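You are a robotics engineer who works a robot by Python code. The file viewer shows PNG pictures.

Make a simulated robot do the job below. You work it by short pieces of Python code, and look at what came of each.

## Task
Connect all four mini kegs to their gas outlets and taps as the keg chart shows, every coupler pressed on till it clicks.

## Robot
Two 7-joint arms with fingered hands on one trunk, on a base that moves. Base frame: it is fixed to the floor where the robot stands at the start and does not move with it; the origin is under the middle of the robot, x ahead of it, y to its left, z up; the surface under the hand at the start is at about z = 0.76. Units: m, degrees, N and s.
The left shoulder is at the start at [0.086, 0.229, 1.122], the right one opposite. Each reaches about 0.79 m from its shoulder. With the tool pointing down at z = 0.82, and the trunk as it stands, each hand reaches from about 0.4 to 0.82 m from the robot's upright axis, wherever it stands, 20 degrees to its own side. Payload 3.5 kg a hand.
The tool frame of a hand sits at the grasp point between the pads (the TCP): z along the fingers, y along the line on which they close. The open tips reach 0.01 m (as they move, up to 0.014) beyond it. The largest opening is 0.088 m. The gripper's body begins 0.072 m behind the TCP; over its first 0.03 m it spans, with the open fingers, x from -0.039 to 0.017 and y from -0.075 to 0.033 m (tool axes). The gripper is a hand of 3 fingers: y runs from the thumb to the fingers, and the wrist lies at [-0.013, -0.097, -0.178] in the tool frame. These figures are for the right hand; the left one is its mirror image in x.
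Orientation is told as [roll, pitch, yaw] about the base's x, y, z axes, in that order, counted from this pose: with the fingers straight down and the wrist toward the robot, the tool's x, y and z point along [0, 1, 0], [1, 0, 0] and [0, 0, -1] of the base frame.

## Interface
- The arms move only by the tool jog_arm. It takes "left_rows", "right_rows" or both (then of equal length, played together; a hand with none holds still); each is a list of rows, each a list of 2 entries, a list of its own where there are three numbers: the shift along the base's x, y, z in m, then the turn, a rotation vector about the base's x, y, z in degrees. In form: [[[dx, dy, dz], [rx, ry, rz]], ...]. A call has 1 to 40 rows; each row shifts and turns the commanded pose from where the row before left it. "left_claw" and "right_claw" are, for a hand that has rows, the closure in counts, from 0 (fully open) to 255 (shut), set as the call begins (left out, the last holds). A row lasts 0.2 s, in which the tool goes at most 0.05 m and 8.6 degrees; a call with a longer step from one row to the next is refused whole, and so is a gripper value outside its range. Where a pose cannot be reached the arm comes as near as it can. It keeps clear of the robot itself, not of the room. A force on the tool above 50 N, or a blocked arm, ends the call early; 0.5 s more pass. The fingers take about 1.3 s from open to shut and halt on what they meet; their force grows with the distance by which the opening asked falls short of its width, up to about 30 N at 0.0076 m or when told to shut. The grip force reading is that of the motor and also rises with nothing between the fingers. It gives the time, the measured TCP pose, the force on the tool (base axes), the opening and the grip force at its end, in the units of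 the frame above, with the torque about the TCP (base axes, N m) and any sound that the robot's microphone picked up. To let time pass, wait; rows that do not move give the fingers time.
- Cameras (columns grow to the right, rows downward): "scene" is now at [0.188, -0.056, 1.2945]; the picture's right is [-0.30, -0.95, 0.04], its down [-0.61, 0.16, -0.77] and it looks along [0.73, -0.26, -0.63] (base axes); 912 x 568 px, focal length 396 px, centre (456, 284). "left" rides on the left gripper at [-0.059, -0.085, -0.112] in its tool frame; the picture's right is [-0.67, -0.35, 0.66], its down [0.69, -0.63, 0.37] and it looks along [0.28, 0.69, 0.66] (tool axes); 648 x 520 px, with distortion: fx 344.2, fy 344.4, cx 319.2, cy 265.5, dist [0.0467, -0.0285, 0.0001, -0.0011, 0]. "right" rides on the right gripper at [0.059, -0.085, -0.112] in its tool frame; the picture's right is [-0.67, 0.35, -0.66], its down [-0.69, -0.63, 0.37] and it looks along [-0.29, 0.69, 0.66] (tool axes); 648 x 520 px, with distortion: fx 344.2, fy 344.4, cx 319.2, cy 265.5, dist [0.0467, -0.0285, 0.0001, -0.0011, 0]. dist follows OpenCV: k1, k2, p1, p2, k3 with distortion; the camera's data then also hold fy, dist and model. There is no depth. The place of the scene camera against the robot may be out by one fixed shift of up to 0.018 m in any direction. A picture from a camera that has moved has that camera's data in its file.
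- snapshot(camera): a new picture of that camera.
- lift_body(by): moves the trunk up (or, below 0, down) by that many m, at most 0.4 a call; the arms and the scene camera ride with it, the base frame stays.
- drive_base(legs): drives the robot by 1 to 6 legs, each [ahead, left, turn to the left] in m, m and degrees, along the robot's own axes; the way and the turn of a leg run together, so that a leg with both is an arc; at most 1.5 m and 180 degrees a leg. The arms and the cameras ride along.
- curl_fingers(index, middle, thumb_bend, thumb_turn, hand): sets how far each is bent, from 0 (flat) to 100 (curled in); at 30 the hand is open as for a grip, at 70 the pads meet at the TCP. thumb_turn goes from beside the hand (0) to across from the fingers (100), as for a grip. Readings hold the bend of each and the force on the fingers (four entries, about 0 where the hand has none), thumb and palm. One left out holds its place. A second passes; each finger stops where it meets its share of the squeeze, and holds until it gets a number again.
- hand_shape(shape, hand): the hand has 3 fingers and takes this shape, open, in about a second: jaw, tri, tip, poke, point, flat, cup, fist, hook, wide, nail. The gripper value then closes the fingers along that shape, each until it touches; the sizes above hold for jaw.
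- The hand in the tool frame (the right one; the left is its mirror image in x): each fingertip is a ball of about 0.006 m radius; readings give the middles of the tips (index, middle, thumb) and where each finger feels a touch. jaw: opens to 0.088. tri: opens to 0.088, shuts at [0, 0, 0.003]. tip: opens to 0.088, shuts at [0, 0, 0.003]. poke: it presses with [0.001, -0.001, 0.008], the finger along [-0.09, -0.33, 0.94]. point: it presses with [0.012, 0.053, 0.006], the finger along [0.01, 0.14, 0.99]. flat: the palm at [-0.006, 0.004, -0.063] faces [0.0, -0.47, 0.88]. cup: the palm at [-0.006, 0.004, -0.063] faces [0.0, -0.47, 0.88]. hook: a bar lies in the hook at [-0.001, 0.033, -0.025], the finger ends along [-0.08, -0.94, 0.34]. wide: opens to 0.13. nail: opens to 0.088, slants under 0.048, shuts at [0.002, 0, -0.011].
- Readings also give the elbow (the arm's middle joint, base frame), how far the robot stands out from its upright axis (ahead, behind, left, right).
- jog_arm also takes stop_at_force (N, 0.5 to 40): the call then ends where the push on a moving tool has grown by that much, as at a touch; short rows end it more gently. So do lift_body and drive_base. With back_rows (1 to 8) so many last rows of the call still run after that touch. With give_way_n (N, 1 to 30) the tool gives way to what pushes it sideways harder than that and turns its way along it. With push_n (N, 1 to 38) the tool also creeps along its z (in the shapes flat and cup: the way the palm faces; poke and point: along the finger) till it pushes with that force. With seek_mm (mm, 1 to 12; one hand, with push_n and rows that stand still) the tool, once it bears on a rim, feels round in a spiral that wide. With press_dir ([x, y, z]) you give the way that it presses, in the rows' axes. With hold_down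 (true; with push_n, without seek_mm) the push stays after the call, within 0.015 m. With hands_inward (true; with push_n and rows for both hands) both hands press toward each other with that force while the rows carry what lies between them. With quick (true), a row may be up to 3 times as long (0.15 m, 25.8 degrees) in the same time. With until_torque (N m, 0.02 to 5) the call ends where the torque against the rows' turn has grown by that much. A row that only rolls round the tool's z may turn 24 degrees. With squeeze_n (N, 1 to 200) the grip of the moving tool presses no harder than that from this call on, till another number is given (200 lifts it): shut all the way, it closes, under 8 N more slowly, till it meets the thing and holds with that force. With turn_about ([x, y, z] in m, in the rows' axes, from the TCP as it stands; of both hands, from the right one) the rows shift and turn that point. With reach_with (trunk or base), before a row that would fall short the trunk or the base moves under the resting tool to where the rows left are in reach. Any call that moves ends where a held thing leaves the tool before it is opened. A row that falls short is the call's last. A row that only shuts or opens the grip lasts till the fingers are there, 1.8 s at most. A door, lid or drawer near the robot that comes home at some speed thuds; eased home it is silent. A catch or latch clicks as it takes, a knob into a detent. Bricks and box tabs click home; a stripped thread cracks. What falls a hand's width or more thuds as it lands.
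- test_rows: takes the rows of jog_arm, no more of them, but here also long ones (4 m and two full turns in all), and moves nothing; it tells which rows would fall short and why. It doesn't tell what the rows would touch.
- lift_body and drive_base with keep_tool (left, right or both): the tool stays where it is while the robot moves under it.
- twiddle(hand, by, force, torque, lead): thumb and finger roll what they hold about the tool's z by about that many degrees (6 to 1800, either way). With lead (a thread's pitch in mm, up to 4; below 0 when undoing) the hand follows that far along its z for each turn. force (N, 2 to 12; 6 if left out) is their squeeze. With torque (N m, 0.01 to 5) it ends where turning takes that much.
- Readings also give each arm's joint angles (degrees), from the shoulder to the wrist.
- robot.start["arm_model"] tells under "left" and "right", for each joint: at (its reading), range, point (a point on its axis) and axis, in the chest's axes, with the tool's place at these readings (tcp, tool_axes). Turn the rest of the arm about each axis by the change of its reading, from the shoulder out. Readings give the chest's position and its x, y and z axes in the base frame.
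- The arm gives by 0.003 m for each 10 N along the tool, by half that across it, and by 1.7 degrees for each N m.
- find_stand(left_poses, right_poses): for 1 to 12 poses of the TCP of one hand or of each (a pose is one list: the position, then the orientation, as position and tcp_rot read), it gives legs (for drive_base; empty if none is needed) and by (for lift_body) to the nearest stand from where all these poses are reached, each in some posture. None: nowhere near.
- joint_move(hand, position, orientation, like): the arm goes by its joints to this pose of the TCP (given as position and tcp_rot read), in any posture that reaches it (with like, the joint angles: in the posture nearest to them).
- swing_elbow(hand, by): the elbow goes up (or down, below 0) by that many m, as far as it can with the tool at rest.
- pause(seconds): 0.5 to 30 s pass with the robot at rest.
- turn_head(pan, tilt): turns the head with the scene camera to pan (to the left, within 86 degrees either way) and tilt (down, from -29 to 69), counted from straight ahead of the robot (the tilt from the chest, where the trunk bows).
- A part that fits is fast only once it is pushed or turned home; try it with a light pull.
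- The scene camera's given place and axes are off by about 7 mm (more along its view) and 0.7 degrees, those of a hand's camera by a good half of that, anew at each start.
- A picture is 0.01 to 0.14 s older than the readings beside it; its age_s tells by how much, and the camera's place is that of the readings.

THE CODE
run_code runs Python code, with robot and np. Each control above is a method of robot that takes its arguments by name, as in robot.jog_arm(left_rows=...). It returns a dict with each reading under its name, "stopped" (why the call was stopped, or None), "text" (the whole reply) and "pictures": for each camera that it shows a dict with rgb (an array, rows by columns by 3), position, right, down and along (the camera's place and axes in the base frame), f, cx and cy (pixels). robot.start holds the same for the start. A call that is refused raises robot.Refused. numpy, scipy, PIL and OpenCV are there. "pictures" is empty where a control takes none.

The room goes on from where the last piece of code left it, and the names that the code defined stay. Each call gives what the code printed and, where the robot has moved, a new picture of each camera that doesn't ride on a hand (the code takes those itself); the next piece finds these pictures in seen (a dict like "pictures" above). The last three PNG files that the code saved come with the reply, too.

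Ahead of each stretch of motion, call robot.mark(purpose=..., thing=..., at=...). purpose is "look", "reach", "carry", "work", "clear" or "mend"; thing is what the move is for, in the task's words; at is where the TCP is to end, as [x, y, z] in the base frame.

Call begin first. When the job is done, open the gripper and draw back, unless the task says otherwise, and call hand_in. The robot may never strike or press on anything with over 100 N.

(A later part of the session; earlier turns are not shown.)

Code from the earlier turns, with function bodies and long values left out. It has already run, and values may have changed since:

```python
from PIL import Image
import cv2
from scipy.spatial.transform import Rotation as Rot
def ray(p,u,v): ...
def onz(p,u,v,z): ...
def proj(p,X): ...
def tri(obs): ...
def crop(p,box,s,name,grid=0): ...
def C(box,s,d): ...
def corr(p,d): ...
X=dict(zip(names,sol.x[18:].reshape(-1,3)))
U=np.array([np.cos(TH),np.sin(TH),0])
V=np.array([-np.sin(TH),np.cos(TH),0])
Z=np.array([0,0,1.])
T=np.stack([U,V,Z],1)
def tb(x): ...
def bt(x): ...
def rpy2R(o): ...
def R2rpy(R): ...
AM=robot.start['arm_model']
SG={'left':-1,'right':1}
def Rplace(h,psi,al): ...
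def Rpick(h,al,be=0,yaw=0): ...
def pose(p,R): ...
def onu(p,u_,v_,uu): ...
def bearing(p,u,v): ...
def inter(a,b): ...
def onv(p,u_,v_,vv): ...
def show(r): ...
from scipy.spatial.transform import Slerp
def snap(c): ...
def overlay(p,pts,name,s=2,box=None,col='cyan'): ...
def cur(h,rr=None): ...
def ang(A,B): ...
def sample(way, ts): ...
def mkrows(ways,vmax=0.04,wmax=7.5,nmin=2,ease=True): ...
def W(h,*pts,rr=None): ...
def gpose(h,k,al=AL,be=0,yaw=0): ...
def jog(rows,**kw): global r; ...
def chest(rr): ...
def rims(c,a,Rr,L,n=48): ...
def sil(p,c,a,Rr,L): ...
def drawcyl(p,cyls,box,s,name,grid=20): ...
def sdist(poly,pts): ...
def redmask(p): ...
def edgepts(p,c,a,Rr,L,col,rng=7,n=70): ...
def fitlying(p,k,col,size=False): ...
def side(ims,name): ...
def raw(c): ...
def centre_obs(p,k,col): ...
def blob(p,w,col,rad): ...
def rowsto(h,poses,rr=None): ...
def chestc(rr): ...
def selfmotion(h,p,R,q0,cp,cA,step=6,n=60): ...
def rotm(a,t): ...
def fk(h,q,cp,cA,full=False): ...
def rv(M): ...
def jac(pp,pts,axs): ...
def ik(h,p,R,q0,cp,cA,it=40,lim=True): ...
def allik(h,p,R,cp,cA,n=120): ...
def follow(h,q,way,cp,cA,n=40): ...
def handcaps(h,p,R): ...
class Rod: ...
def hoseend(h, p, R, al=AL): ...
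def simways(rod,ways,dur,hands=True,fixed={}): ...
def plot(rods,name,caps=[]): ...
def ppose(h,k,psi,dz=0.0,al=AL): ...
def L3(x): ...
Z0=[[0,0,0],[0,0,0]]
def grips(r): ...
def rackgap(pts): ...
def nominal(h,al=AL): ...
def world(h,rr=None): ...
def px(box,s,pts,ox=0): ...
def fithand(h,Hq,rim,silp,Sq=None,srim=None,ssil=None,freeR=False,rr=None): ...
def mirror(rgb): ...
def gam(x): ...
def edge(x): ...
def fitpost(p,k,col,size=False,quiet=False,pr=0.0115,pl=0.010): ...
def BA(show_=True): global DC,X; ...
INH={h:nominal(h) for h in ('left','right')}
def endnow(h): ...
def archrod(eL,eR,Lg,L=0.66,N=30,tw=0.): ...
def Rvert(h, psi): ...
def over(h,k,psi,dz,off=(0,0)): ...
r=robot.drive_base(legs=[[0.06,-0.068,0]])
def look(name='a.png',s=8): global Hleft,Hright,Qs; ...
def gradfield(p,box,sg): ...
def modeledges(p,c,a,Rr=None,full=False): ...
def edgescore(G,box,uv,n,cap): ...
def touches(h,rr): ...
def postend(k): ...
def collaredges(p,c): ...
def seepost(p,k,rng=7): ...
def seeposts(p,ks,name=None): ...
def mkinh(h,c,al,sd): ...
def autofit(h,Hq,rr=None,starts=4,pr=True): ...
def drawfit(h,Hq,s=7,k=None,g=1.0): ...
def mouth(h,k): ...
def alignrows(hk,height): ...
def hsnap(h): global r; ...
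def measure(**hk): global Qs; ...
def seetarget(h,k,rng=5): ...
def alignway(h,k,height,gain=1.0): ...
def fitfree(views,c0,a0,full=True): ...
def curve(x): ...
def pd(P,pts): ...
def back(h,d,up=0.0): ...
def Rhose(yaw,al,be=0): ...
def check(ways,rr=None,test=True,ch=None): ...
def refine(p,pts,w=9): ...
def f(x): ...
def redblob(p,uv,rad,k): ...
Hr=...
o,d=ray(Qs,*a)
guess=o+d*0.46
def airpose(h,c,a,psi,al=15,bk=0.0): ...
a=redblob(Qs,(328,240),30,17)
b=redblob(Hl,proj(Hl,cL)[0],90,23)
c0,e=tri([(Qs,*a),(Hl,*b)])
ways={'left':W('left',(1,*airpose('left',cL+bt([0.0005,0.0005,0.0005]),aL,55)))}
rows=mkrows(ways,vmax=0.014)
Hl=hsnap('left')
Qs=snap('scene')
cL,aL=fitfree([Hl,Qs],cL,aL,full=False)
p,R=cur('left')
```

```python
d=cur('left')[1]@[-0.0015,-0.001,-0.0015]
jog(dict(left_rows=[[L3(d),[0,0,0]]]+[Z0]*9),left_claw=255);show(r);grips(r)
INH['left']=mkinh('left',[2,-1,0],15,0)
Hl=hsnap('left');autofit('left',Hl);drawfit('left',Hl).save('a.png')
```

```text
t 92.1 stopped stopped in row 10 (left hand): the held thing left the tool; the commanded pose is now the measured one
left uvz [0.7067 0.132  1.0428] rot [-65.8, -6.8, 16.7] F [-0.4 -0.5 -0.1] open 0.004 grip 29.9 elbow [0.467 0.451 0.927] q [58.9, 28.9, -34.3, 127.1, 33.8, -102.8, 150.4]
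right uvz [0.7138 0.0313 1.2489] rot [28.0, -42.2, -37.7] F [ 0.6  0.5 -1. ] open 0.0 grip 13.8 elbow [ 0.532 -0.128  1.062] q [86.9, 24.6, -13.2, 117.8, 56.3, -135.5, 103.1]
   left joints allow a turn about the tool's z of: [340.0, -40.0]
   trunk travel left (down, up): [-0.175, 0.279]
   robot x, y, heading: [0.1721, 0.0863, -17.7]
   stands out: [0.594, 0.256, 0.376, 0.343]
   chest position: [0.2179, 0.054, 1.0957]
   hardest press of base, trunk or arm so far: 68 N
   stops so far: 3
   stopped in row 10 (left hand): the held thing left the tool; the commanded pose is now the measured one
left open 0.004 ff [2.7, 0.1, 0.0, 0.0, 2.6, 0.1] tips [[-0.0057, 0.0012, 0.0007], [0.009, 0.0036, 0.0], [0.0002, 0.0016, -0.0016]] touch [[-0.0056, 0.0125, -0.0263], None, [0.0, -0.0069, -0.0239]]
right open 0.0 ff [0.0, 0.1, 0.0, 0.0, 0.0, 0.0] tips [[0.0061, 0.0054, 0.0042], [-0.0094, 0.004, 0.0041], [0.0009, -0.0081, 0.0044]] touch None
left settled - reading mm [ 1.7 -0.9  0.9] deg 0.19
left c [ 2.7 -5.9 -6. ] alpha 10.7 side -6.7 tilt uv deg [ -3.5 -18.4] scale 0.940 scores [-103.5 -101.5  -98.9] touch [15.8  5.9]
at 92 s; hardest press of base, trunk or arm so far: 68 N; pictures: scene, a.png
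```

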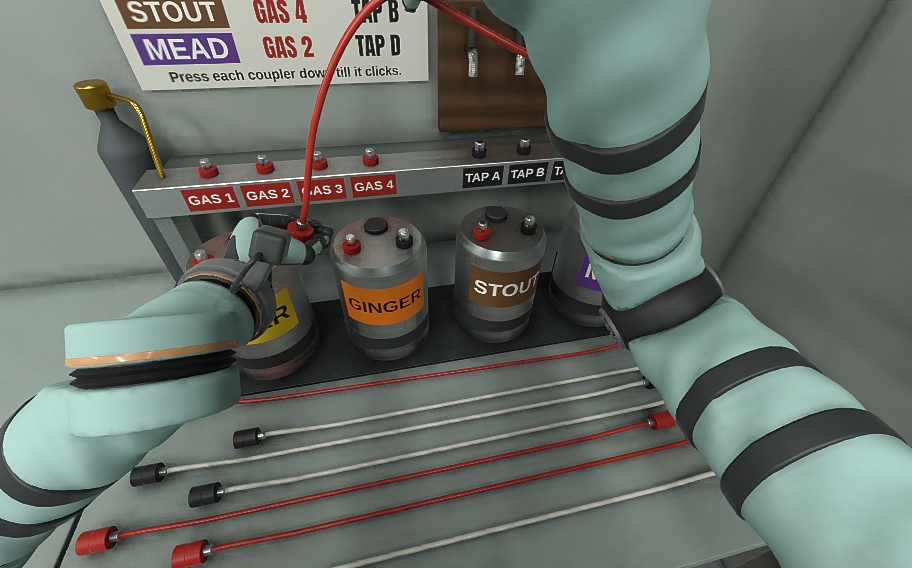

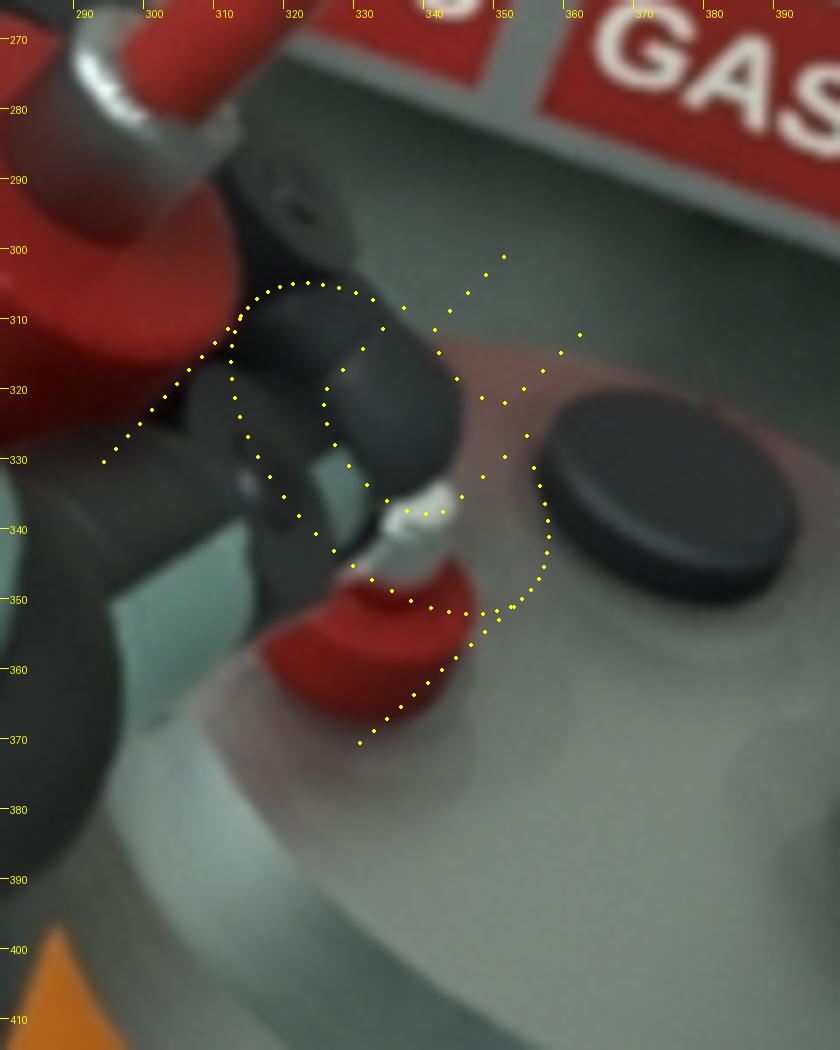

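```python
robot.mark(purpose='mend',thing='hanging red coupler, gripped anew',at=L3(cL))
jog(dict(left_rows=[Z0]*3),left_claw=185)
d=cur('left')[1]@[0,0,-0.001]
jog(dict(left_rows=[[L3(d),[0,0,0]]]*4+[Z0]*14),left_claw=150);show(r);grips(r)
Hl=hsnap('left');Qs=snap('scene')
cL,aL=fitfree([Hl,Qs],cL,aL,full=False);p,R=cur('left');print('in tool',np.round(R.T@(cL-p)*1000,1),np.round(R.T@aL,3))
```

```text
t 97.5 stopped None
left uvz [0.7059 0.1328 1.0457] rot [-65.8, -6.8, 16.7] F [-1.   0.1  0.8] open 0.0354 grip 0.1 elbow [0.468 0.456 0.925] q [58.7, 29.1, -33.8, 127.7, 34.3, -103.2, 150.3]
right uvz [0.7138 0.0314 1.2489] rot [27.9, -42.4, -37.7] F [-0.4  0.6  0.7] open 0.0 grip 14.5 elbow [ 0.533 -0.129  1.059] q [86.9, 24.6, -13.2, 117.8, 56.3, -135.6, 103.1]
   left joints allow a turn about the tool's z of: [340.0, -40.0]
   trunk travel left (down, up): [-0.175, 0.279]
   robot x, y, heading: [0.1721, 0.0863, -17.7]
   stands out: [0.6, 0.256, 0.378, 0.343]
   chest position: [0.218, 0.0541, 1.0957]
   hardest press of base, trunk or arm so far: 68 N
   stops so far: 3
left open 0.0354 ff [0.0, 0.0, 0.0, 0.1, 0.1, 0.0] tips [[-0.0054, 0.0241, 0.0028], [0.009, 0.0244, 0.0031], [0.0005, -0.0241, 0.0018]] touch None
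right open 0.0 ff [0.1, 0.0, 0.0, 0.1, 0.0, 0.0] tips [[0.0061, 0.0054, 0.0042], [-0.0094, 0.004, 0.0041], [0.0009, -0.0081, 0.0044]] touch None
left settled - reading mm [-0.5  0.1 -0.6] deg 0.16
centre [0.7031 0.1304 1.0437] toward hose [-0.025 -0.2    0.979] [-358.9 -358.9 -358.9 -358.9 -358.8]
in tool [ 0.6 -3.4  1. ] [-0.964 -0.015 -0.266]
at 98 s; hardest press of base, trunk or arm so far: 68 N; pictures: scene, a.png
```

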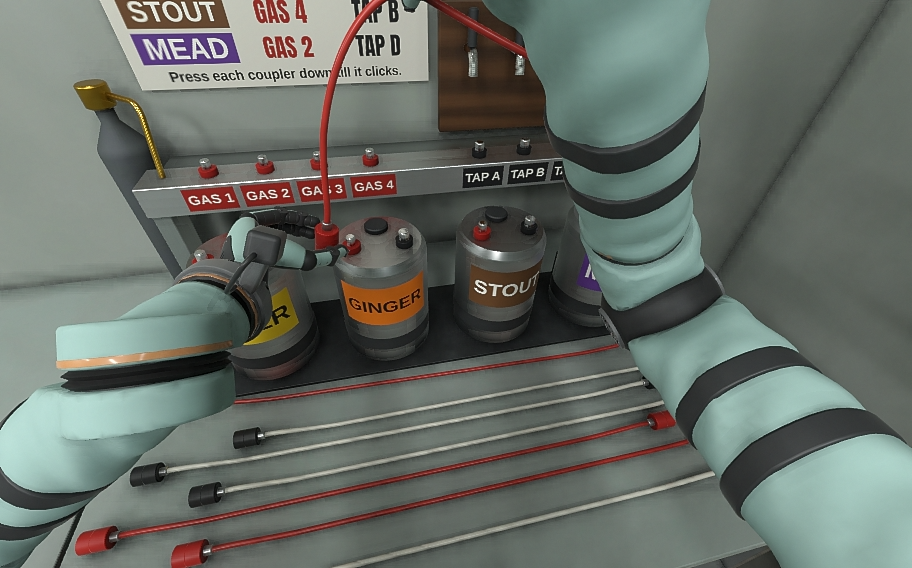

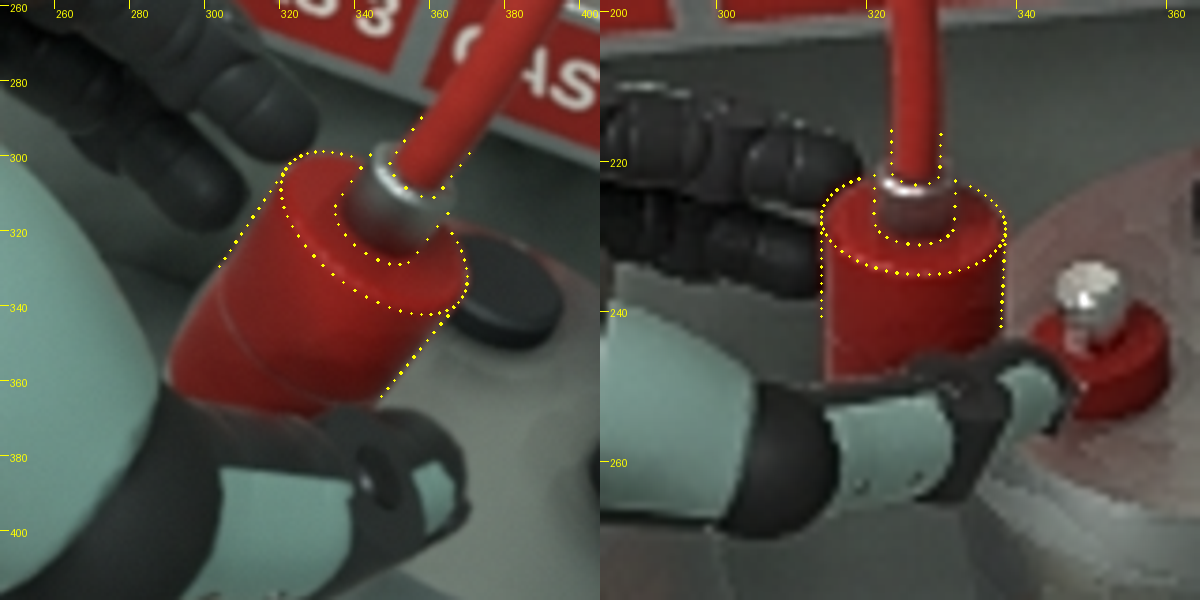

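```python
INH['left']=(R.T@(cL-p),R.T@aL);autofit('left',Hl);drawfit('left',Hl).save('a.png')
```

```text
left c [ 0.2 -3.5  0.8] alpha 15.9 side -0.9 tilt uv deg [ -1.8 -11.2] scale 1.000 scores [-151.3 -151.2 -151.2] touch []
at 98 s; hardest press of base, trunk or arm so far: 68 N; pictures: a.png
```

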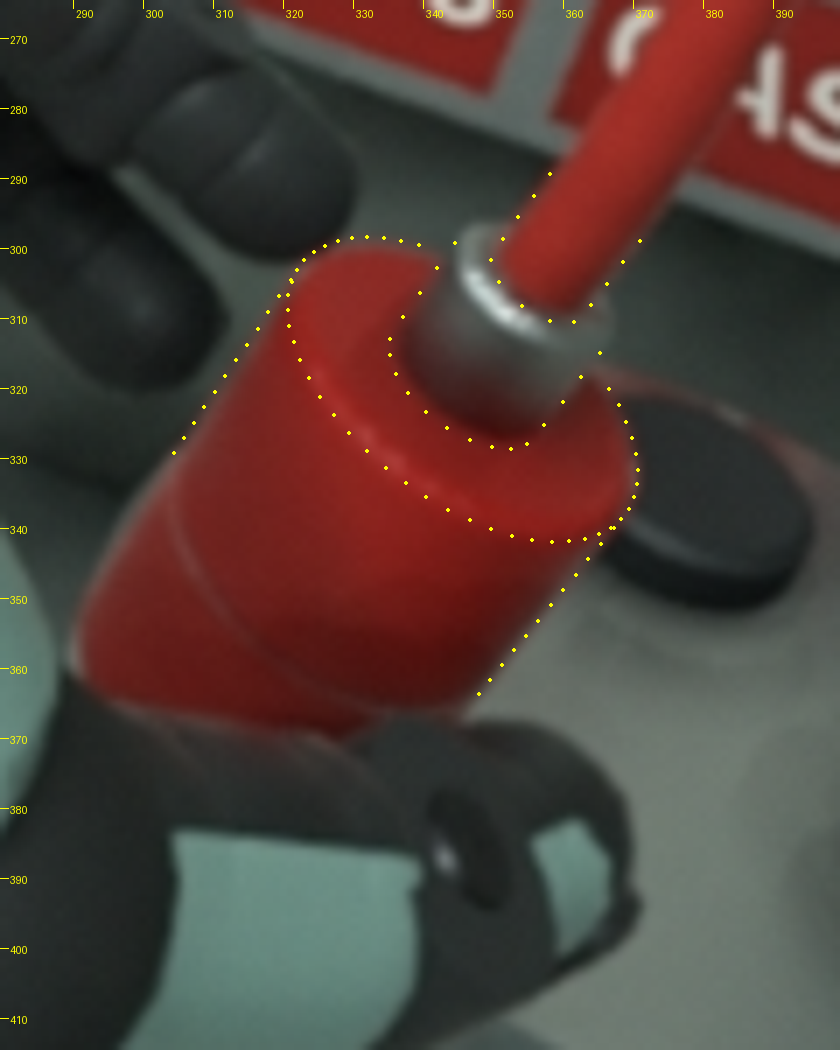

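```python
d=cur('left')[1]@[-0.002,-0.0025,-0.0035]
jog(dict(left_rows=[[L3(d/2),[0,0,0]]]*2+[Z0]*4))
Hl=hsnap('left');INH['left']=(INH['left'][0]+[0.002,0.0025,0.0035],INH['left'][1]);autofit('left',Hl)
if 0.003<INH['left'][0][2]<0.0062:
    jog(dict(left_rows=[Z0]*9),left_claw=255,squeeze_n=24);show(r);grips(r)
    Hl=hsnap('left');autofit('left',Hl)
drawfit('left',Hl).save('a.png')
```

```text
left settled - reading mm [-0.5 -0.3  0.3] deg 0.21
left c [ 3.  -0.4  6.3] alpha 15.9 side -1.1 tilt uv deg [ -1.9 -11.3] scale 1.000 scores [-149.6 -149.6 -149.6] touch []
at 99 s; hardest press of base, trunk or arm so far: 68 N; pictures: scene, a.png
```

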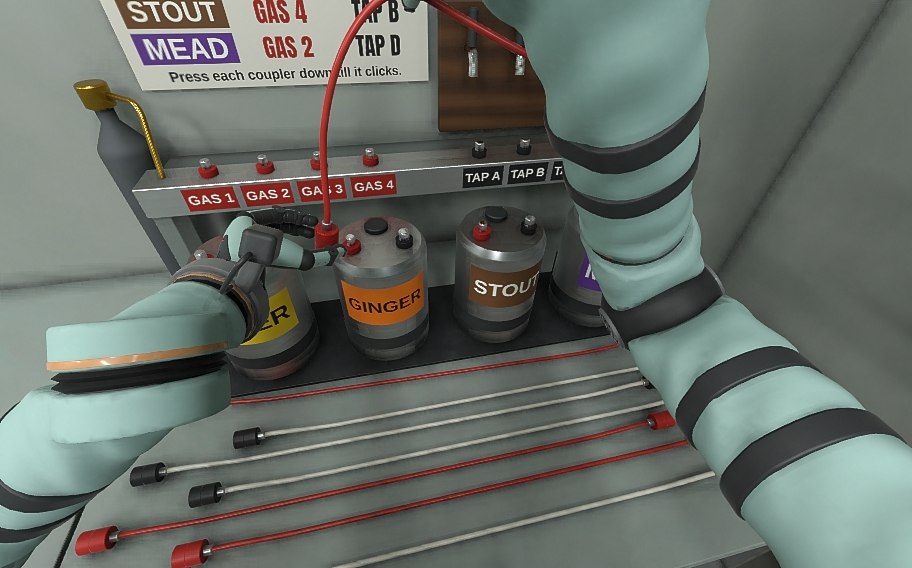

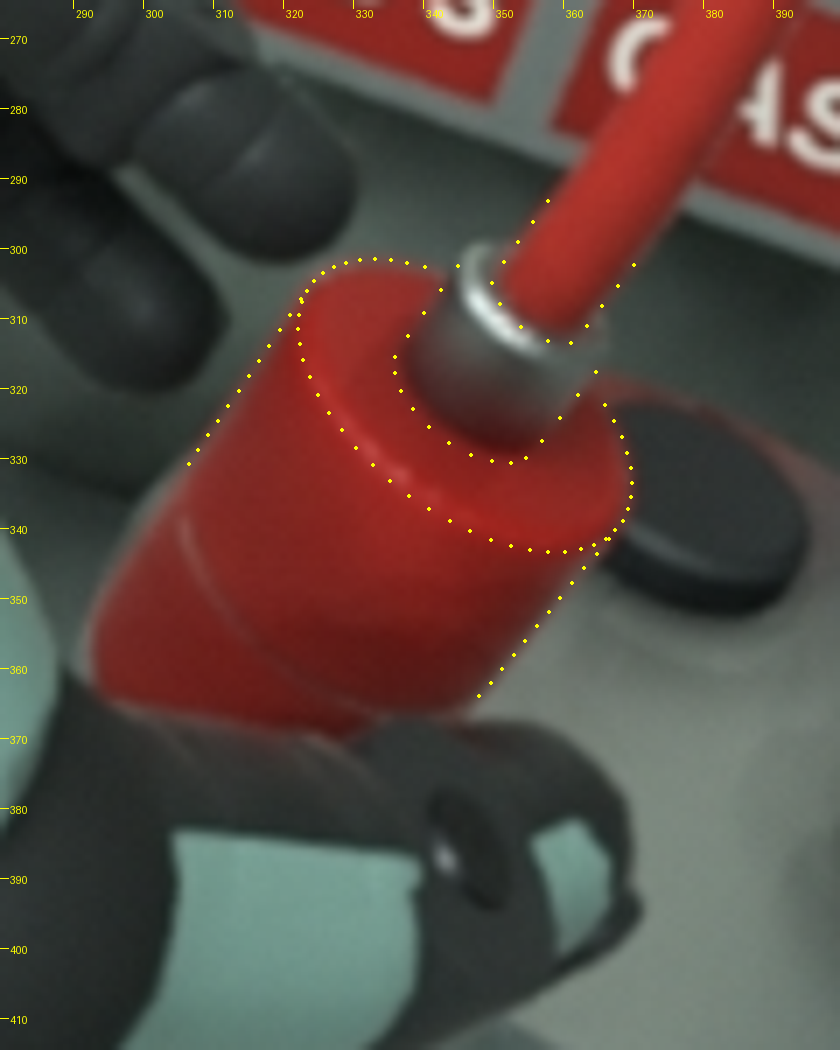

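```python
d=cur('left')[1]@[0.0005,0,0.0012]
jog(dict(left_rows=[[L3(d),[0,0,0]]]+[Z0]*9),left_claw=255,squeeze_n=24);show(r);grips(r)
Hl=hsnap('left');autofit('left',Hl);drawfit('left',Hl).save('a.png')
```

```text
t 101.1 stopped None
left uvz [0.7026 0.1335 1.0482] rot [-65.8, -6.8, 16.7] F [0.2 0.2 0.4] open 0.016 grip 24.4 elbow [0.466 0.452 0.926] q [58.6, 28.7, -33.5, 128.3, 34.7, -104.4, 150.4]
right uvz [0.7138 0.0314 1.2489] rot [27.9, -42.4, -37.7] F [-1.   0.1 -0.2] open 0.0 grip 13.5 elbow [ 0.533 -0.129  1.059] q [86.9, 24.6, -13.2, 117.8, 56.2, -135.5, 103.1]
   left joints allow a turn about the tool's z of: [340.0, -40.0]
   trunk travel left (down, up): [-0.175, 0.279]
   robot x, y, heading: [0.1721, 0.0863, -17.7]
   stands out: [0.594, 0.256, 0.376, 0.343]
   chest position: [0.218, 0.0541, 1.0957]
   hardest press of base, trunk or arm so far: 68 N
   stops so far: 3
left open 0.016 ff [14.2, 7.9, 0.0, 0.0, 22.7, 0.0] tips [[-0.002, 0.0155, 0.0033], [0.0095, 0.0136, 0.0024], [-0.0007, -0.014, 0.0021]] touch [[-0.0021, 0.0122, 0.0026], [0.0085, 0.0102, 0.0036], [0.001, -0.0108, 0.0026]]
right open 0.0 ff [0.0, 0.0, 0.0, 0.0, 0.0, 0.1] tips [[0.0061, 0.0054, 0.0042], [-0.0094, 0.004, 0.0041], [0.0009, -0.0081, 0.0044]] touch None
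left settled - reading mm [ 0.8 -0.2 -0.8] deg 0.17
left c [2.5 0.2 3.4] alpha 15.9 side 5.7 tilt uv deg [ 3.7 -7.5] scale 1.000 scores [-150.1 -150.1 -122.1] touch [ 0.3 -0.6 -0.1]
at 101 s; hardest press of base, trunk or arm so far: 68 N; pictures: scene, a.png
```

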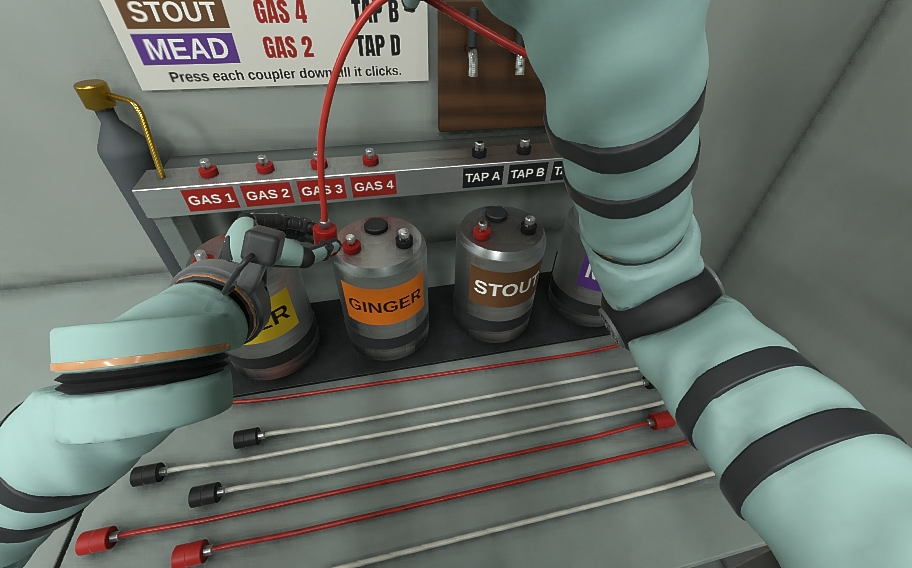

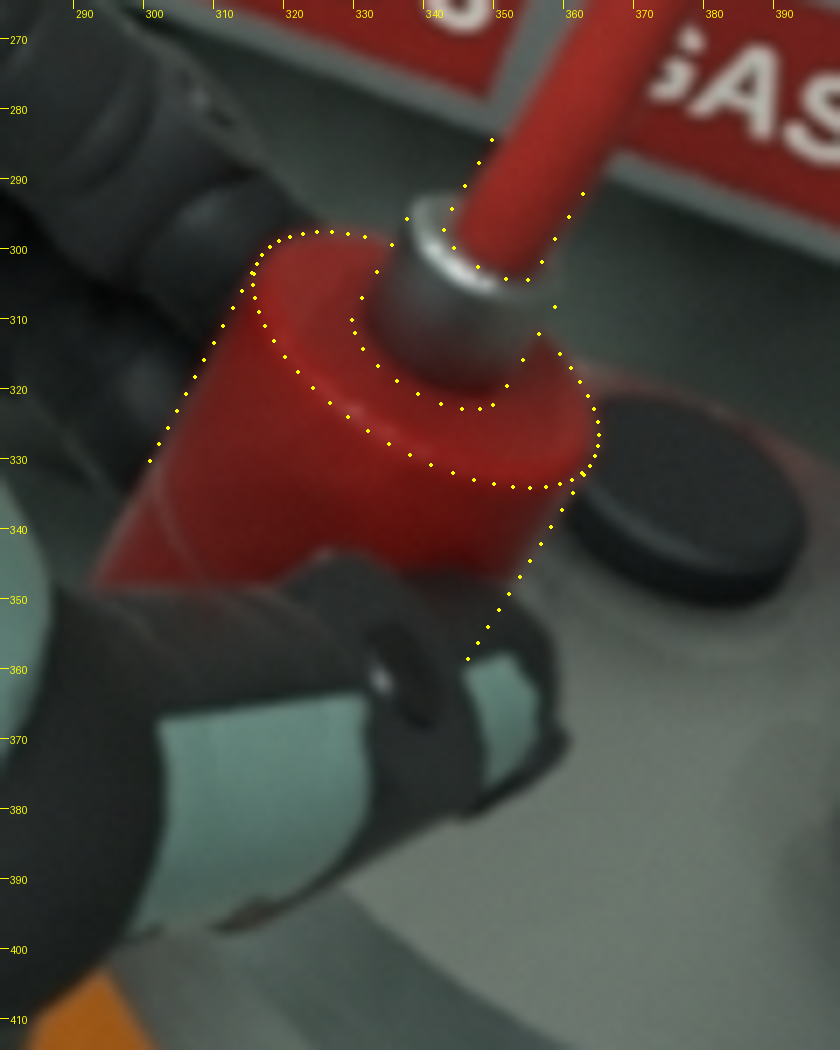

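```python
AL=15
def gpose(h,k,al=AL,be=0,yaw=0,dep=0.003):
    R=Rpick(h,al,be,yaw);return X[k]-R@[-0.0025*SG[h],0,dep],R
def up(pr,d): return pr[0]+d*Z,pr[1]
p,R=cur('right')
ways={'right':W('right',(0.2,p-0.07*R[:,2]-0.01*V,R),(0.6,bt([0.58,-0.25,1.1]),Slerp([0,1],Rot.from_matrix([R,Rpick('right',AL)]))(0.5).as_matrix()),(1,*up(gpose('right','R3'),0.075))),
      'left':W('left',(0.15,*cur('left')),(0.55,*over('left','G2',48,0.048,(-0.13,-0.03))),(0.85,*over('left','G2',45,0.036,(-0.02,0.0))),(1,*over('left','G2',45,0.022)))}
_=check(ways);print(len(mkrows(ways)['left_rows']))
```

```text
right end q [  67.   -1.   90.  129.   35. -140.  -39.] err 0.0 elbow [ 0.49 -0.09  0.9 ] |q6| [136. 164.] max q7 110.0 minz elbow 0.9 rack gap 0.107
left end q [ 73.  34. -32.  76.  22. -51. 136.] err 0.0 elbow [0.52 0.44 1.  ] |q6| [ 51. 105.] max q7 151.0 minz elbow 0.92 
every row is in reach
35
at 101 s; hardest press of base, trunk or arm so far: 68 N; pictures: scene
```

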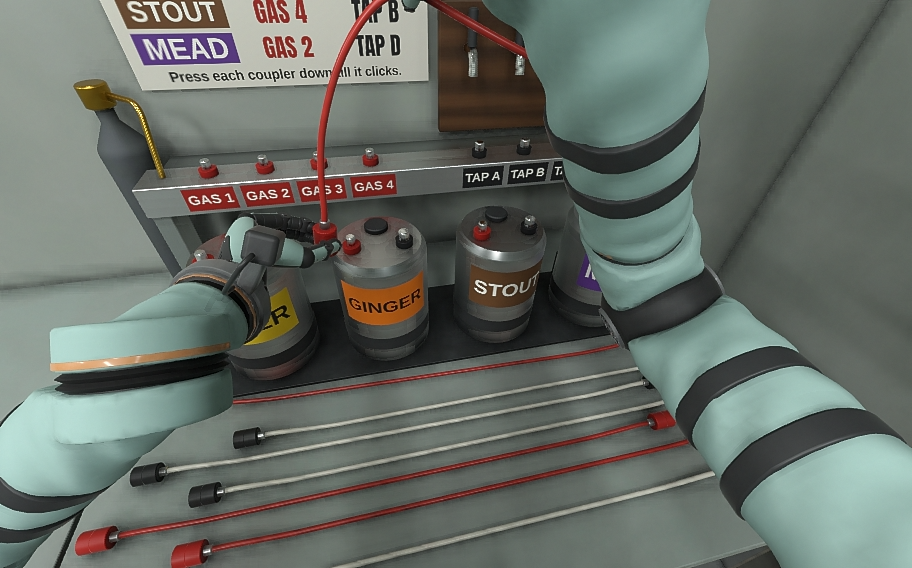

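```python
def tablegap(pts):
    P=pts@T;return min(np.hypot(max(0.41-p_[0],0),max(p_[2]-0.762,0))-rad for p_,rad in ((P[3],.10),(P[4],.075),((P[4]+P[5])/2,.065),(P[5],.065)))
cp,cA=chestc(r)
for k in ('R3','R2','R7'):
  print(k)
  for q,pts in allik('right',*gpose('right',k),cp,cA,n=100):
    if q[5]<0: print(np.round(q),np.round(tb(pts[3]),2),'rack %.2f table %.2f'%(rackgap(pts),tablegap(pts)))
for k in ('L3','L2','L7'):
  print(k)
  for q,pts in allik('left',*gpose('left',k),cp,cA,n=100):
    if q[5]<0: print(np.round(q),np.round(tb(pts[3]),2),'table %.2f'%(tablegap(pts)))
```

```text
R3
[   9.   15.   44.  122.   59. -108.    1.] [ 0.24 -0.21  0.79] rack 0.11 table 0.04
[  52.   -7.   86.  123.   38. -122.  -42.] [ 0.42 -0.08  0.85] rack 0.11 table -0.02
[  71.   -4.  106.  123.   24. -117.  -65.] [ 0.49 -0.06  0.91] rack 0.11 table 0.05
[-16.  58.  20. 121.  59. -72.  31.] [ 0.16 -0.38  0.94] rack 0.01 table 0.12
[  86.    2.  121.  123.   12. -109.  -85.] [ 0.53 -0.07  0.98] rack 0.11 table 0.12
[-29.  89.  10. 120.  46. -47.  59.] [ 0.2  -0.42  1.09] rack -0.03 table 0.12
[ 111.   28.  146.  122.  -12.  -83. -129.] [ 0.55 -0.16  1.14] rack 0.11 table 0.12
[-39. 103.  11. 119.  34. -38.  78.] [ 0.24 -0.42  1.14] rack -0.02 table 0.12
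[ 112.  113. -147.  122.   21.  -36.   87.] [ 0.26 -0.41  1.16] rack -0.02 table 0.12
[  76.  112. -110.  123.   21.  -35.   91.] [ 0.27 -0.41  1.17] rack -0.02 table 0.12
[ 35. 112. -69. 123.  22. -35.  93.] [ 0.27 -0.41  1.17] rack -0.02 table 0.12
[-13. 114. -22. 121.  20. -34.  98.] [ 0.28 -0.4   1.18] rack -0.01 table 0.12
[-44. 147. -14. 119. -17. -41. 168.] [ 0.4  -0.31  1.23] rack 0.08 table 0.12
R2
[   1.    9.   42.  134.   59. -110.    4.] [ 0.19 -0.18  0.79] rack 0.13 table 0.08
[  38.  -14.   77.  136.   50. -127.  -29.] [ 0.36 -0.05  0.81] rack 0.13 table -0.03
[  61.  -14.  101.  136.   39. -127.  -52.] [ 0.44 -0.03  0.87] rack 0.13 table 0.01
[-17.  38.  26. 133.  57. -87.  26.] [ 0.12 -0.31  0.87] rack 0.08 table 0.12
[-29.  65.  18. 133.  49. -67.  47.] [ 0.13 -0.39  0.99] rack 0.00 table 0.12
[-44.  92.  17. 132.  33. -51.  77.] [ 0.19 -0.42  1.11] rack -0.03 table 0.12
[ 108.   22.  147.  134.    0.  -97. -127.] [ 0.56 -0.13  1.12] rack 0.13 table 0.12
[  99.  117. -138.  134.   14.  -46.   96.] [ 0.24 -0.41  1.16] rack -0.02 table 0.12
[  75.  115. -115.  135.   13.  -46.  101.] [ 0.25 -0.41  1.17] rack -0.02 table 0.12
[ 54. 115. -94. 136.  13. -46. 104.] [ 0.26 -0.41  1.18] rack -0.01 table 0.12
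[  4. 117. -44. 135.  12. -46. 112.] [ 0.27 -0.4   1.19] rack -0.01 table 0.12
[168. 103. 147. 130.   5. -46. 114.] [ 0.28 -0.4   1.2 ] rack -0.01 table 0.12
[-41. 145. -16. 132.  -8. -53. 161.] [ 0.39 -0.32  1.24] rack 0.08 table 0.12
R7
[  34.   18.   47.   95.   42. -101.  -12.] [ 0.37 -0.21  0.83] rack 0.16 table -0.02
[ 18.  42.  21.  94.  57. -86.  11.] [ 0.3  -0.32  0.87] rack 0.07 table 0.04
[  56.    5.   75.   96.   22. -101.  -39.] [ 0.46 -0.13  0.87] rack 0.17 table 0.01
[ 13.  67.  -1.  93.  64. -65.  26.] [ 0.28 -0.39  0.96] rack -0.00 table 0.11
[ 80.   5. 105.  96.  -0. -90. -70.] [ 0.52 -0.1   0.96] rack 0.17 table 0.10
[ 24.  87. -32.  94.  64. -45.  40.] [ 0.3  -0.41  1.05] rack -0.02 table 0.12
[ 46.  94. -63.  95.  60. -35.  49.] [ 0.32 -0.41  1.1 ] rack -0.02 table 0.12
[ 63.  96. -84.  96.  56. -31.  55.] [ 0.34 -0.41  1.12] rack -0.01 table 0.12
[ 108.   26.  143.   94.  -29.  -61. -114.] [ 0.55 -0.15  1.12] rack 0.17 table 0.12
[  93.   94. -122.   95.   45.  -24.   69.] [ 0.36 -0.39  1.15] rack -0.00 table 0.12
[-66. 136.  26.  87.  26. -13. 100.] [ 0.39 -0.35  1.17] rack 0.04 table 0.12
[-59. 147.   8.  87. -24. -13. 163.] [ 0.42 -0.32  1.19] rack 0.09 table 0.12
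L3
[   3.   -3.  -16.  139.   12. -115.   38.] [0.21 0.34 0.79] table 0.06
[   8.   12.  -22.  139.   25. -125.   59.] [0.24 0.41 0.79] table 0.04
[  -2.  -23.  -10.  138.   -1. -101.   13.] [0.19 0.24 0.81] table 0.08
[  18.   32.  -34.  140.   44. -135.   89.] [0.3  0.5  0.83] table 0.03
[  33.   49.  -49.  140.   57. -135.  113.] [0.36 0.56 0.9 ] table 0.04
[ 104.   51. -126.  141.   60. -102.  157.] [0.53 0.48 1.14] table 0.12
[ 121.   34. -145.  140.   55.  -86.  172.] [0.54 0.38 1.2 ] table 0.12
L2
L7
[  29.    5.  -16.  113.   23. -118.   54.] [0.35 0.36 0.81] table -0.02
[  26.  -22.    2.  113.   -4. -100.   19.] [0.31 0.24 0.82] table 0.01
[  42.   32.  -38.  114.   49. -123.   88.] [0.41 0.48 0.87] table 0.01
[  58.   46.  -59.  115.   60. -115.  106.] [0.46 0.51 0.95] table 0.09
[ 83.  52. -90. 115.  64. -99. 120.] [0.51 0.51 1.06] table 0.12
[ 118.   38. -134.  114.   63.  -68.  139.] [0.54 0.4  1.19] table 0.12
at 101 s; hardest press of base, trunk or arm so far: 68 N; pictures: none, as the robot has not moved
```

```python
import inspect
from PIL import Image
Qs=snap('scene');Image.fromarray(Qs['rgb']).resize((1824,1136),Image.LANCZOS).save('a.png')
Hl=snap('left');Hr=snap('right')
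side([Image.fromarray(Hl['rgb']),Image.fromarray(Hr['rgb'])],'b.png')
show(r)
```

```text
t 101.1 stopped None
left uvz [0.7034 0.1334 1.0474] rot [np.float64(-65.80429717200971), np.float64(-6.945837751300948), np.float64(16.785001711678508)] F [0.2 0.2 0.4] open 0.016 grip 24.4 elbow [0.466 0.452 0.926] q [58.6, 28.7, -33.5, 128.3, 34.7, -104.4, 150.4]
right uvz [0.7138 0.0314 1.2489] rot [27.9, -42.4, -37.7] F [-1.   0.1 -0.2] open 0.0 grip 13.5 elbow [ 0.533 -0.129  1.059] q [86.9, 24.6, -13.2, 117.8, 56.2, -135.5, 103.1]
   left joints allow a turn about the tool's z of: [340.0, -40.0]
   trunk travel left (down, up): [-0.175, 0.279]
   robot x, y, heading: [0.1721, 0.0863, -17.7]
   stands out: [0.594, 0.256, 0.376, 0.343]
   chest position: [0.218, 0.0541, 1.0957]
   hardest press of base, trunk or arm so far: 68 N
   stops so far: 3
at 101 s; hardest press of base, trunk or arm so far: 68 N; pictures: a.png, b.png
```

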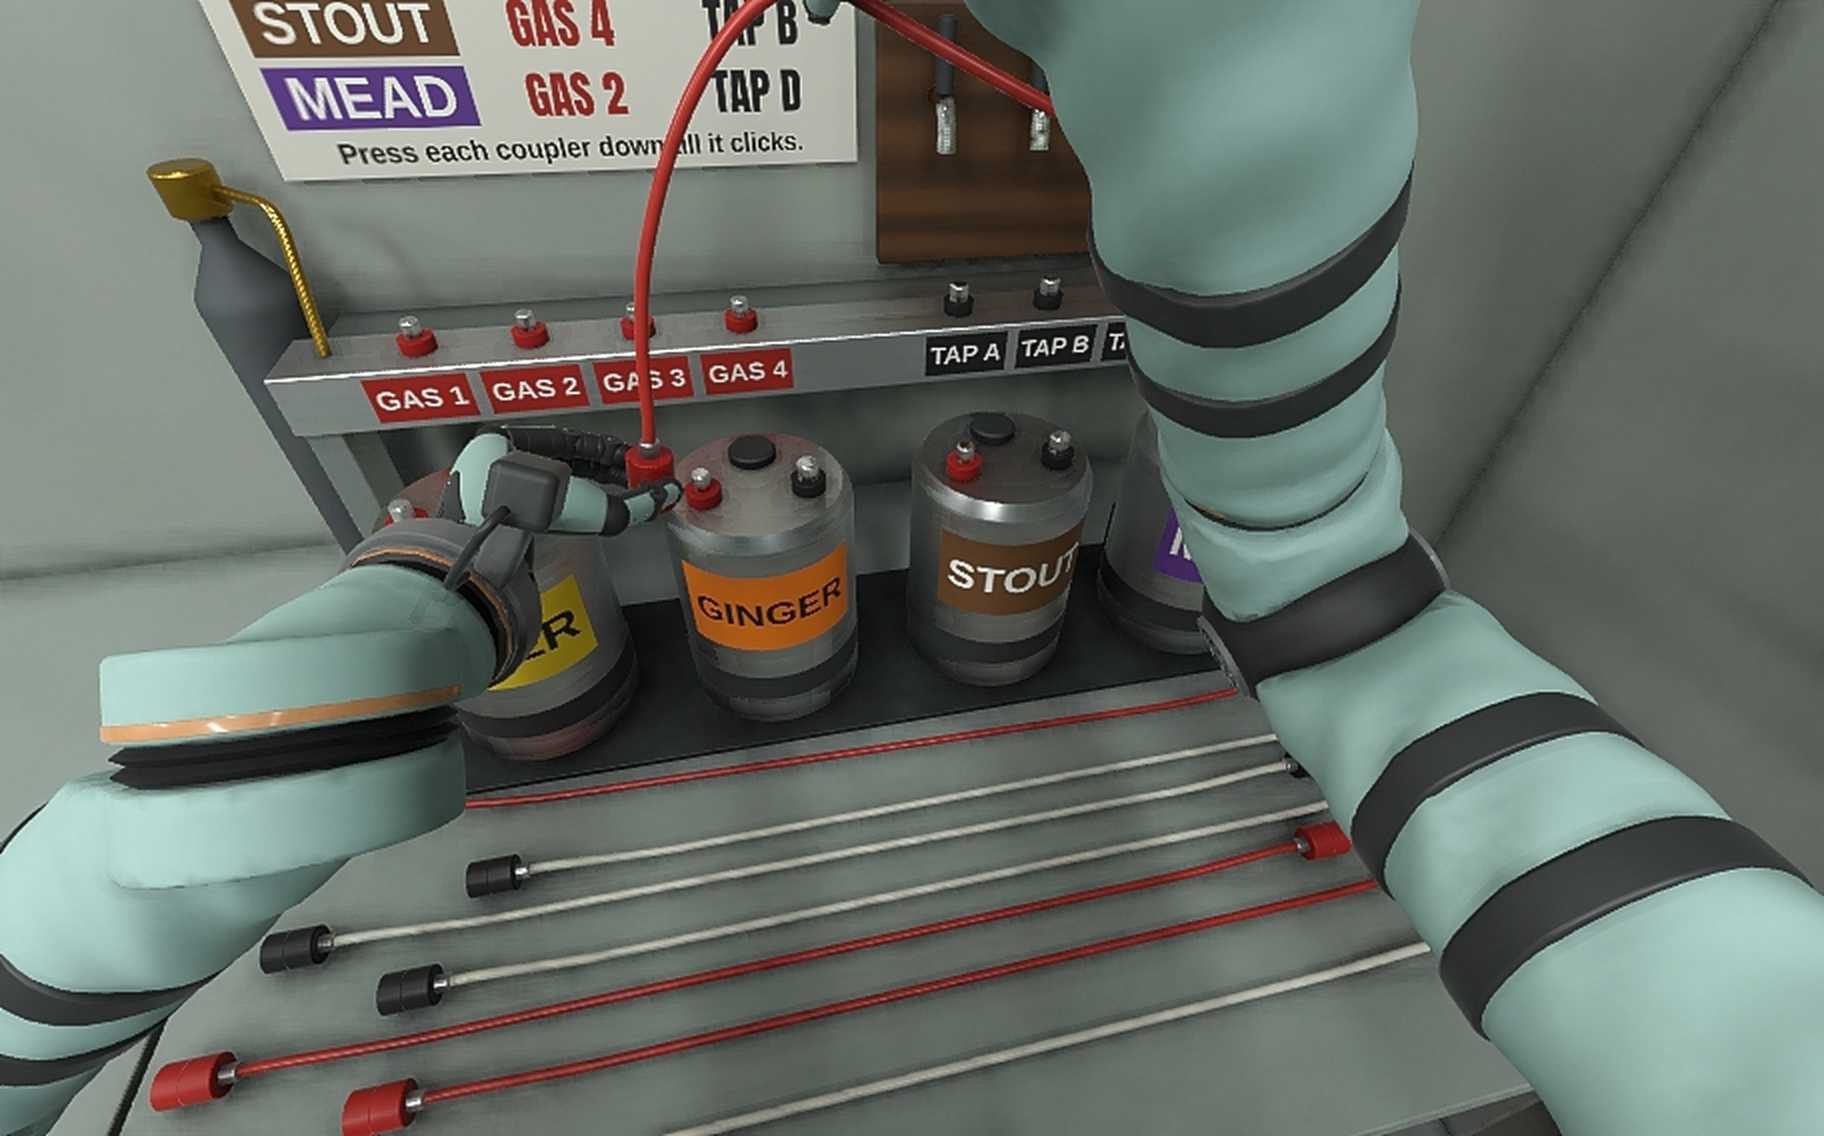

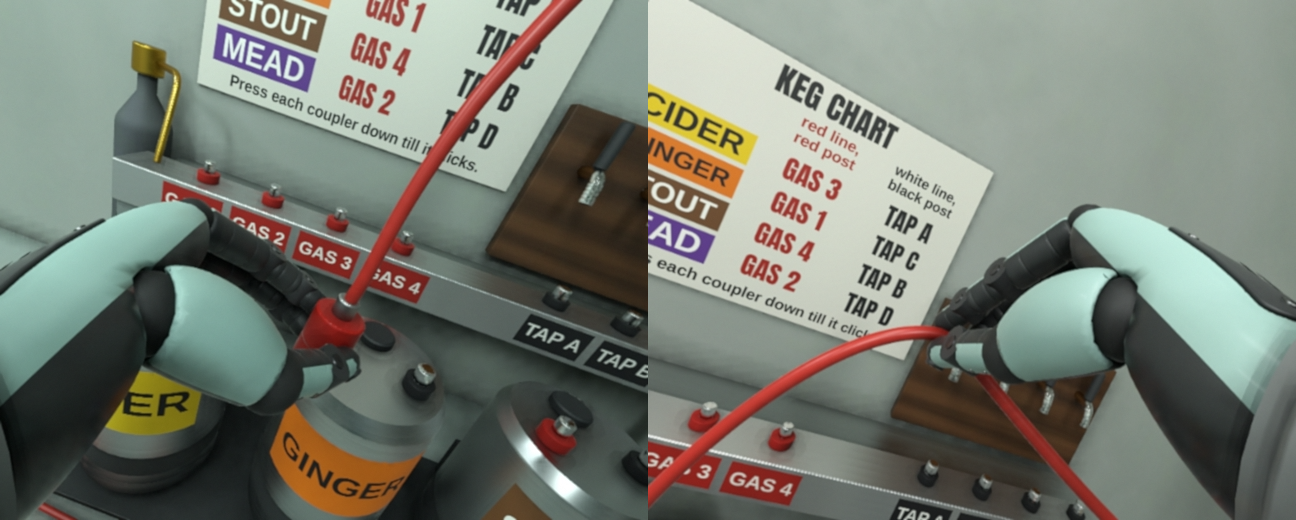

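```python
p,R=cur('right');cp,cA=chestc(r)
print('tool z',np.round(tb(R[:,2]),2),'tool y',np.round(tb(R[:,1]),2))
wr=W('right',(1,p-0.07*R[:,2],R))
res=check({'right':wr})
q0=res['right'][-1][0]
for k in ('R3',):
  for hgt in (0.07,0.15,0.22):
    pg=up(gpose('right',k),hgt)
    for like in ([5,20,40,122,59,-105,5],[30,30,25,120,60,-110,30]):
        q1,e,pts=ik('right',*pg,like,cp,cA)
        print(k,hgt,np.round(q1),round(e,4),'rack',round(rackgap(pts),3),'table',round(tablegap(pts),3))
        o=follow('right',q1,[(0,*pg),(1,*gpose('right',k))],cp,cA);print('   at pick',np.round(o[-1][0]),round(rackgap(o[-1][2]),3),round(tablegap(o[-1][2]),3))
        path=[fk('right',q0+(q1-q0)*s,cp,cA,True) for s in np.linspace(0,1,9)]
        print('   path',[tuple(np.round(tb(x[0]),2)) for x in path[1:-1:2]],'rack',round(min(rackgap(x[2]) for x in path),3),'table',round(min(tablegap(x[2]) for x in path),3))
print(AM['right']['range'],AM['left']['range'])
```

```text
tool z [ 0.72  0.24 -0.65] tool y [ 0.69 -0.25  0.67]
right end q [  94.    8.    2.  121.   64. -164.  103.] err 0.0 elbow [ 0.55 -0.06  1.07] |q6| [136. 164.] max q7 110.0 minz elbow 1.05 rack gap 0.296
every row is in reach
R3 0.07 [  10.   27.   43.  127.   74. -123.   20.] 0.0 rack 0.107 table 0.068
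   at pick [   7.   19.   41.  122.   59. -106.    4.] 0.107 0.055
   path [(np.float64(0.7), np.float64(-0.03), np.float64(1.22)), (np.float64(0.72), np.float64(-0.13), np.float64(1.08)), (np.float64(0.68), np.float64(-0.23), np.float64(0.96)), (np.float64(0.59), np.float64(-0.33), np.float64(0.87))] rack 0.107 table -0.017
R3 0.07 [   9.   29.   42.  127.   74. -121.   21.] 0.0001 rack 0.103 table 0.075
   at pick [   5.   20.   39.  122.   60. -104.    6.] 0.107 0.061
   path [(np.float64(0.7), np.float64(-0.03), np.float64(1.22)), (np.float64(0.72), np.float64(-0.13), np.float64(1.08)), (np.float64(0.68), np.float64(-0.23), np.float64(0.95)), (np.float64(0.59), np.float64(-0.33), np.float64(0.87))] rack 0.103 table -0.013
R3 0.15 [  16.   40.   45.  129.   97. -143.   43.] 0.0002 rack 0.068 table 0.065
   at pick [  11.   14.   45.  122.   58. -110.   -0.] 0.107 0.04
   path [(np.float64(0.7), np.float64(-0.04), np.float64(1.23)), (np.float64(0.71), np.float64(-0.15), np.float64(1.1)), (np.float64(0.67), np.float64(-0.26), np.float64(1.0)), (np.float64(0.58), np.float64(-0.34), np.float64(0.94))] rack 0.068 table 0.005
R3 0.15 [  14.   42.   45.  129.   96. -141.   43.] 0.0 rack 0.063 table 0.073
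   at pick [   9.   15.   44.  122.   59. -108.    1.] 0.107 0.045
   path [(np.float64(0.7), np.float64(-0.04), np.float64(1.23)), (np.float64(0.71), np.float64(-0.15), np.float64(1.1)), (np.float64(0.66), np.float64(-0.26), np.float64(1.0)), (np.float64(0.58), np.float64(-0.35), np.float64(0.94))] rack 0.063 table 0.007
R3 0.22 [  16.   57.   46.  126.  114. -147.   59.] 0.0 rack 0.014 table 0.113
   at pick [  14.   10.   48.  122.   57. -112.   -4.] 0.107 0.029
   path [(np.float64(0.7), np.float64(-0.05), np.float64(1.23)), (np.float64(0.71), np.float64(-0.17), np.float64(1.12)), (np.float64(0.66), np.float64(-0.28), np.float64(1.03)), (np.float64(0.58), np.float64(-0.36), np.float64(1.0))] rack 0.014 table 0.047
R3 0.22 [  17.   57.   46.  126.  115. -149.   60.] 0.0 rack 0.016 table 0.109
   at pick [  16.    9.   50.  122.   57. -113.   -5.] 0.107 0.025
   path [(np.float64(0.7), np.float64(-0.05), np.float64(1.23)), (np.float64(0.71), np.float64(-0.17), np.float64(1.12)), (np.float64(0.66), np.float64(-0.28), np.float64(1.03)), (np.float64(0.58), np.float64(-0.36), np.float64(1.0))] rack 0.016 table 0.046
[[-66.0, 170.0], [-23.0, 147.0], [-147.0, 147.0], [2.0, 144.0], [-164.0, 164.0], [-164.0, 164.0], [-172.0, 172.0]] [[-66.0, 170.0], [-23.0, 147.0], [-147.0, 147.0], [2.0, 144.0], [-164.0, 164.0], [-164.0, 164.0], [-172.0, 172.0]]
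at 101 s; hardest press of base, trunk or arm so far: 68 N; pictures: scene
```

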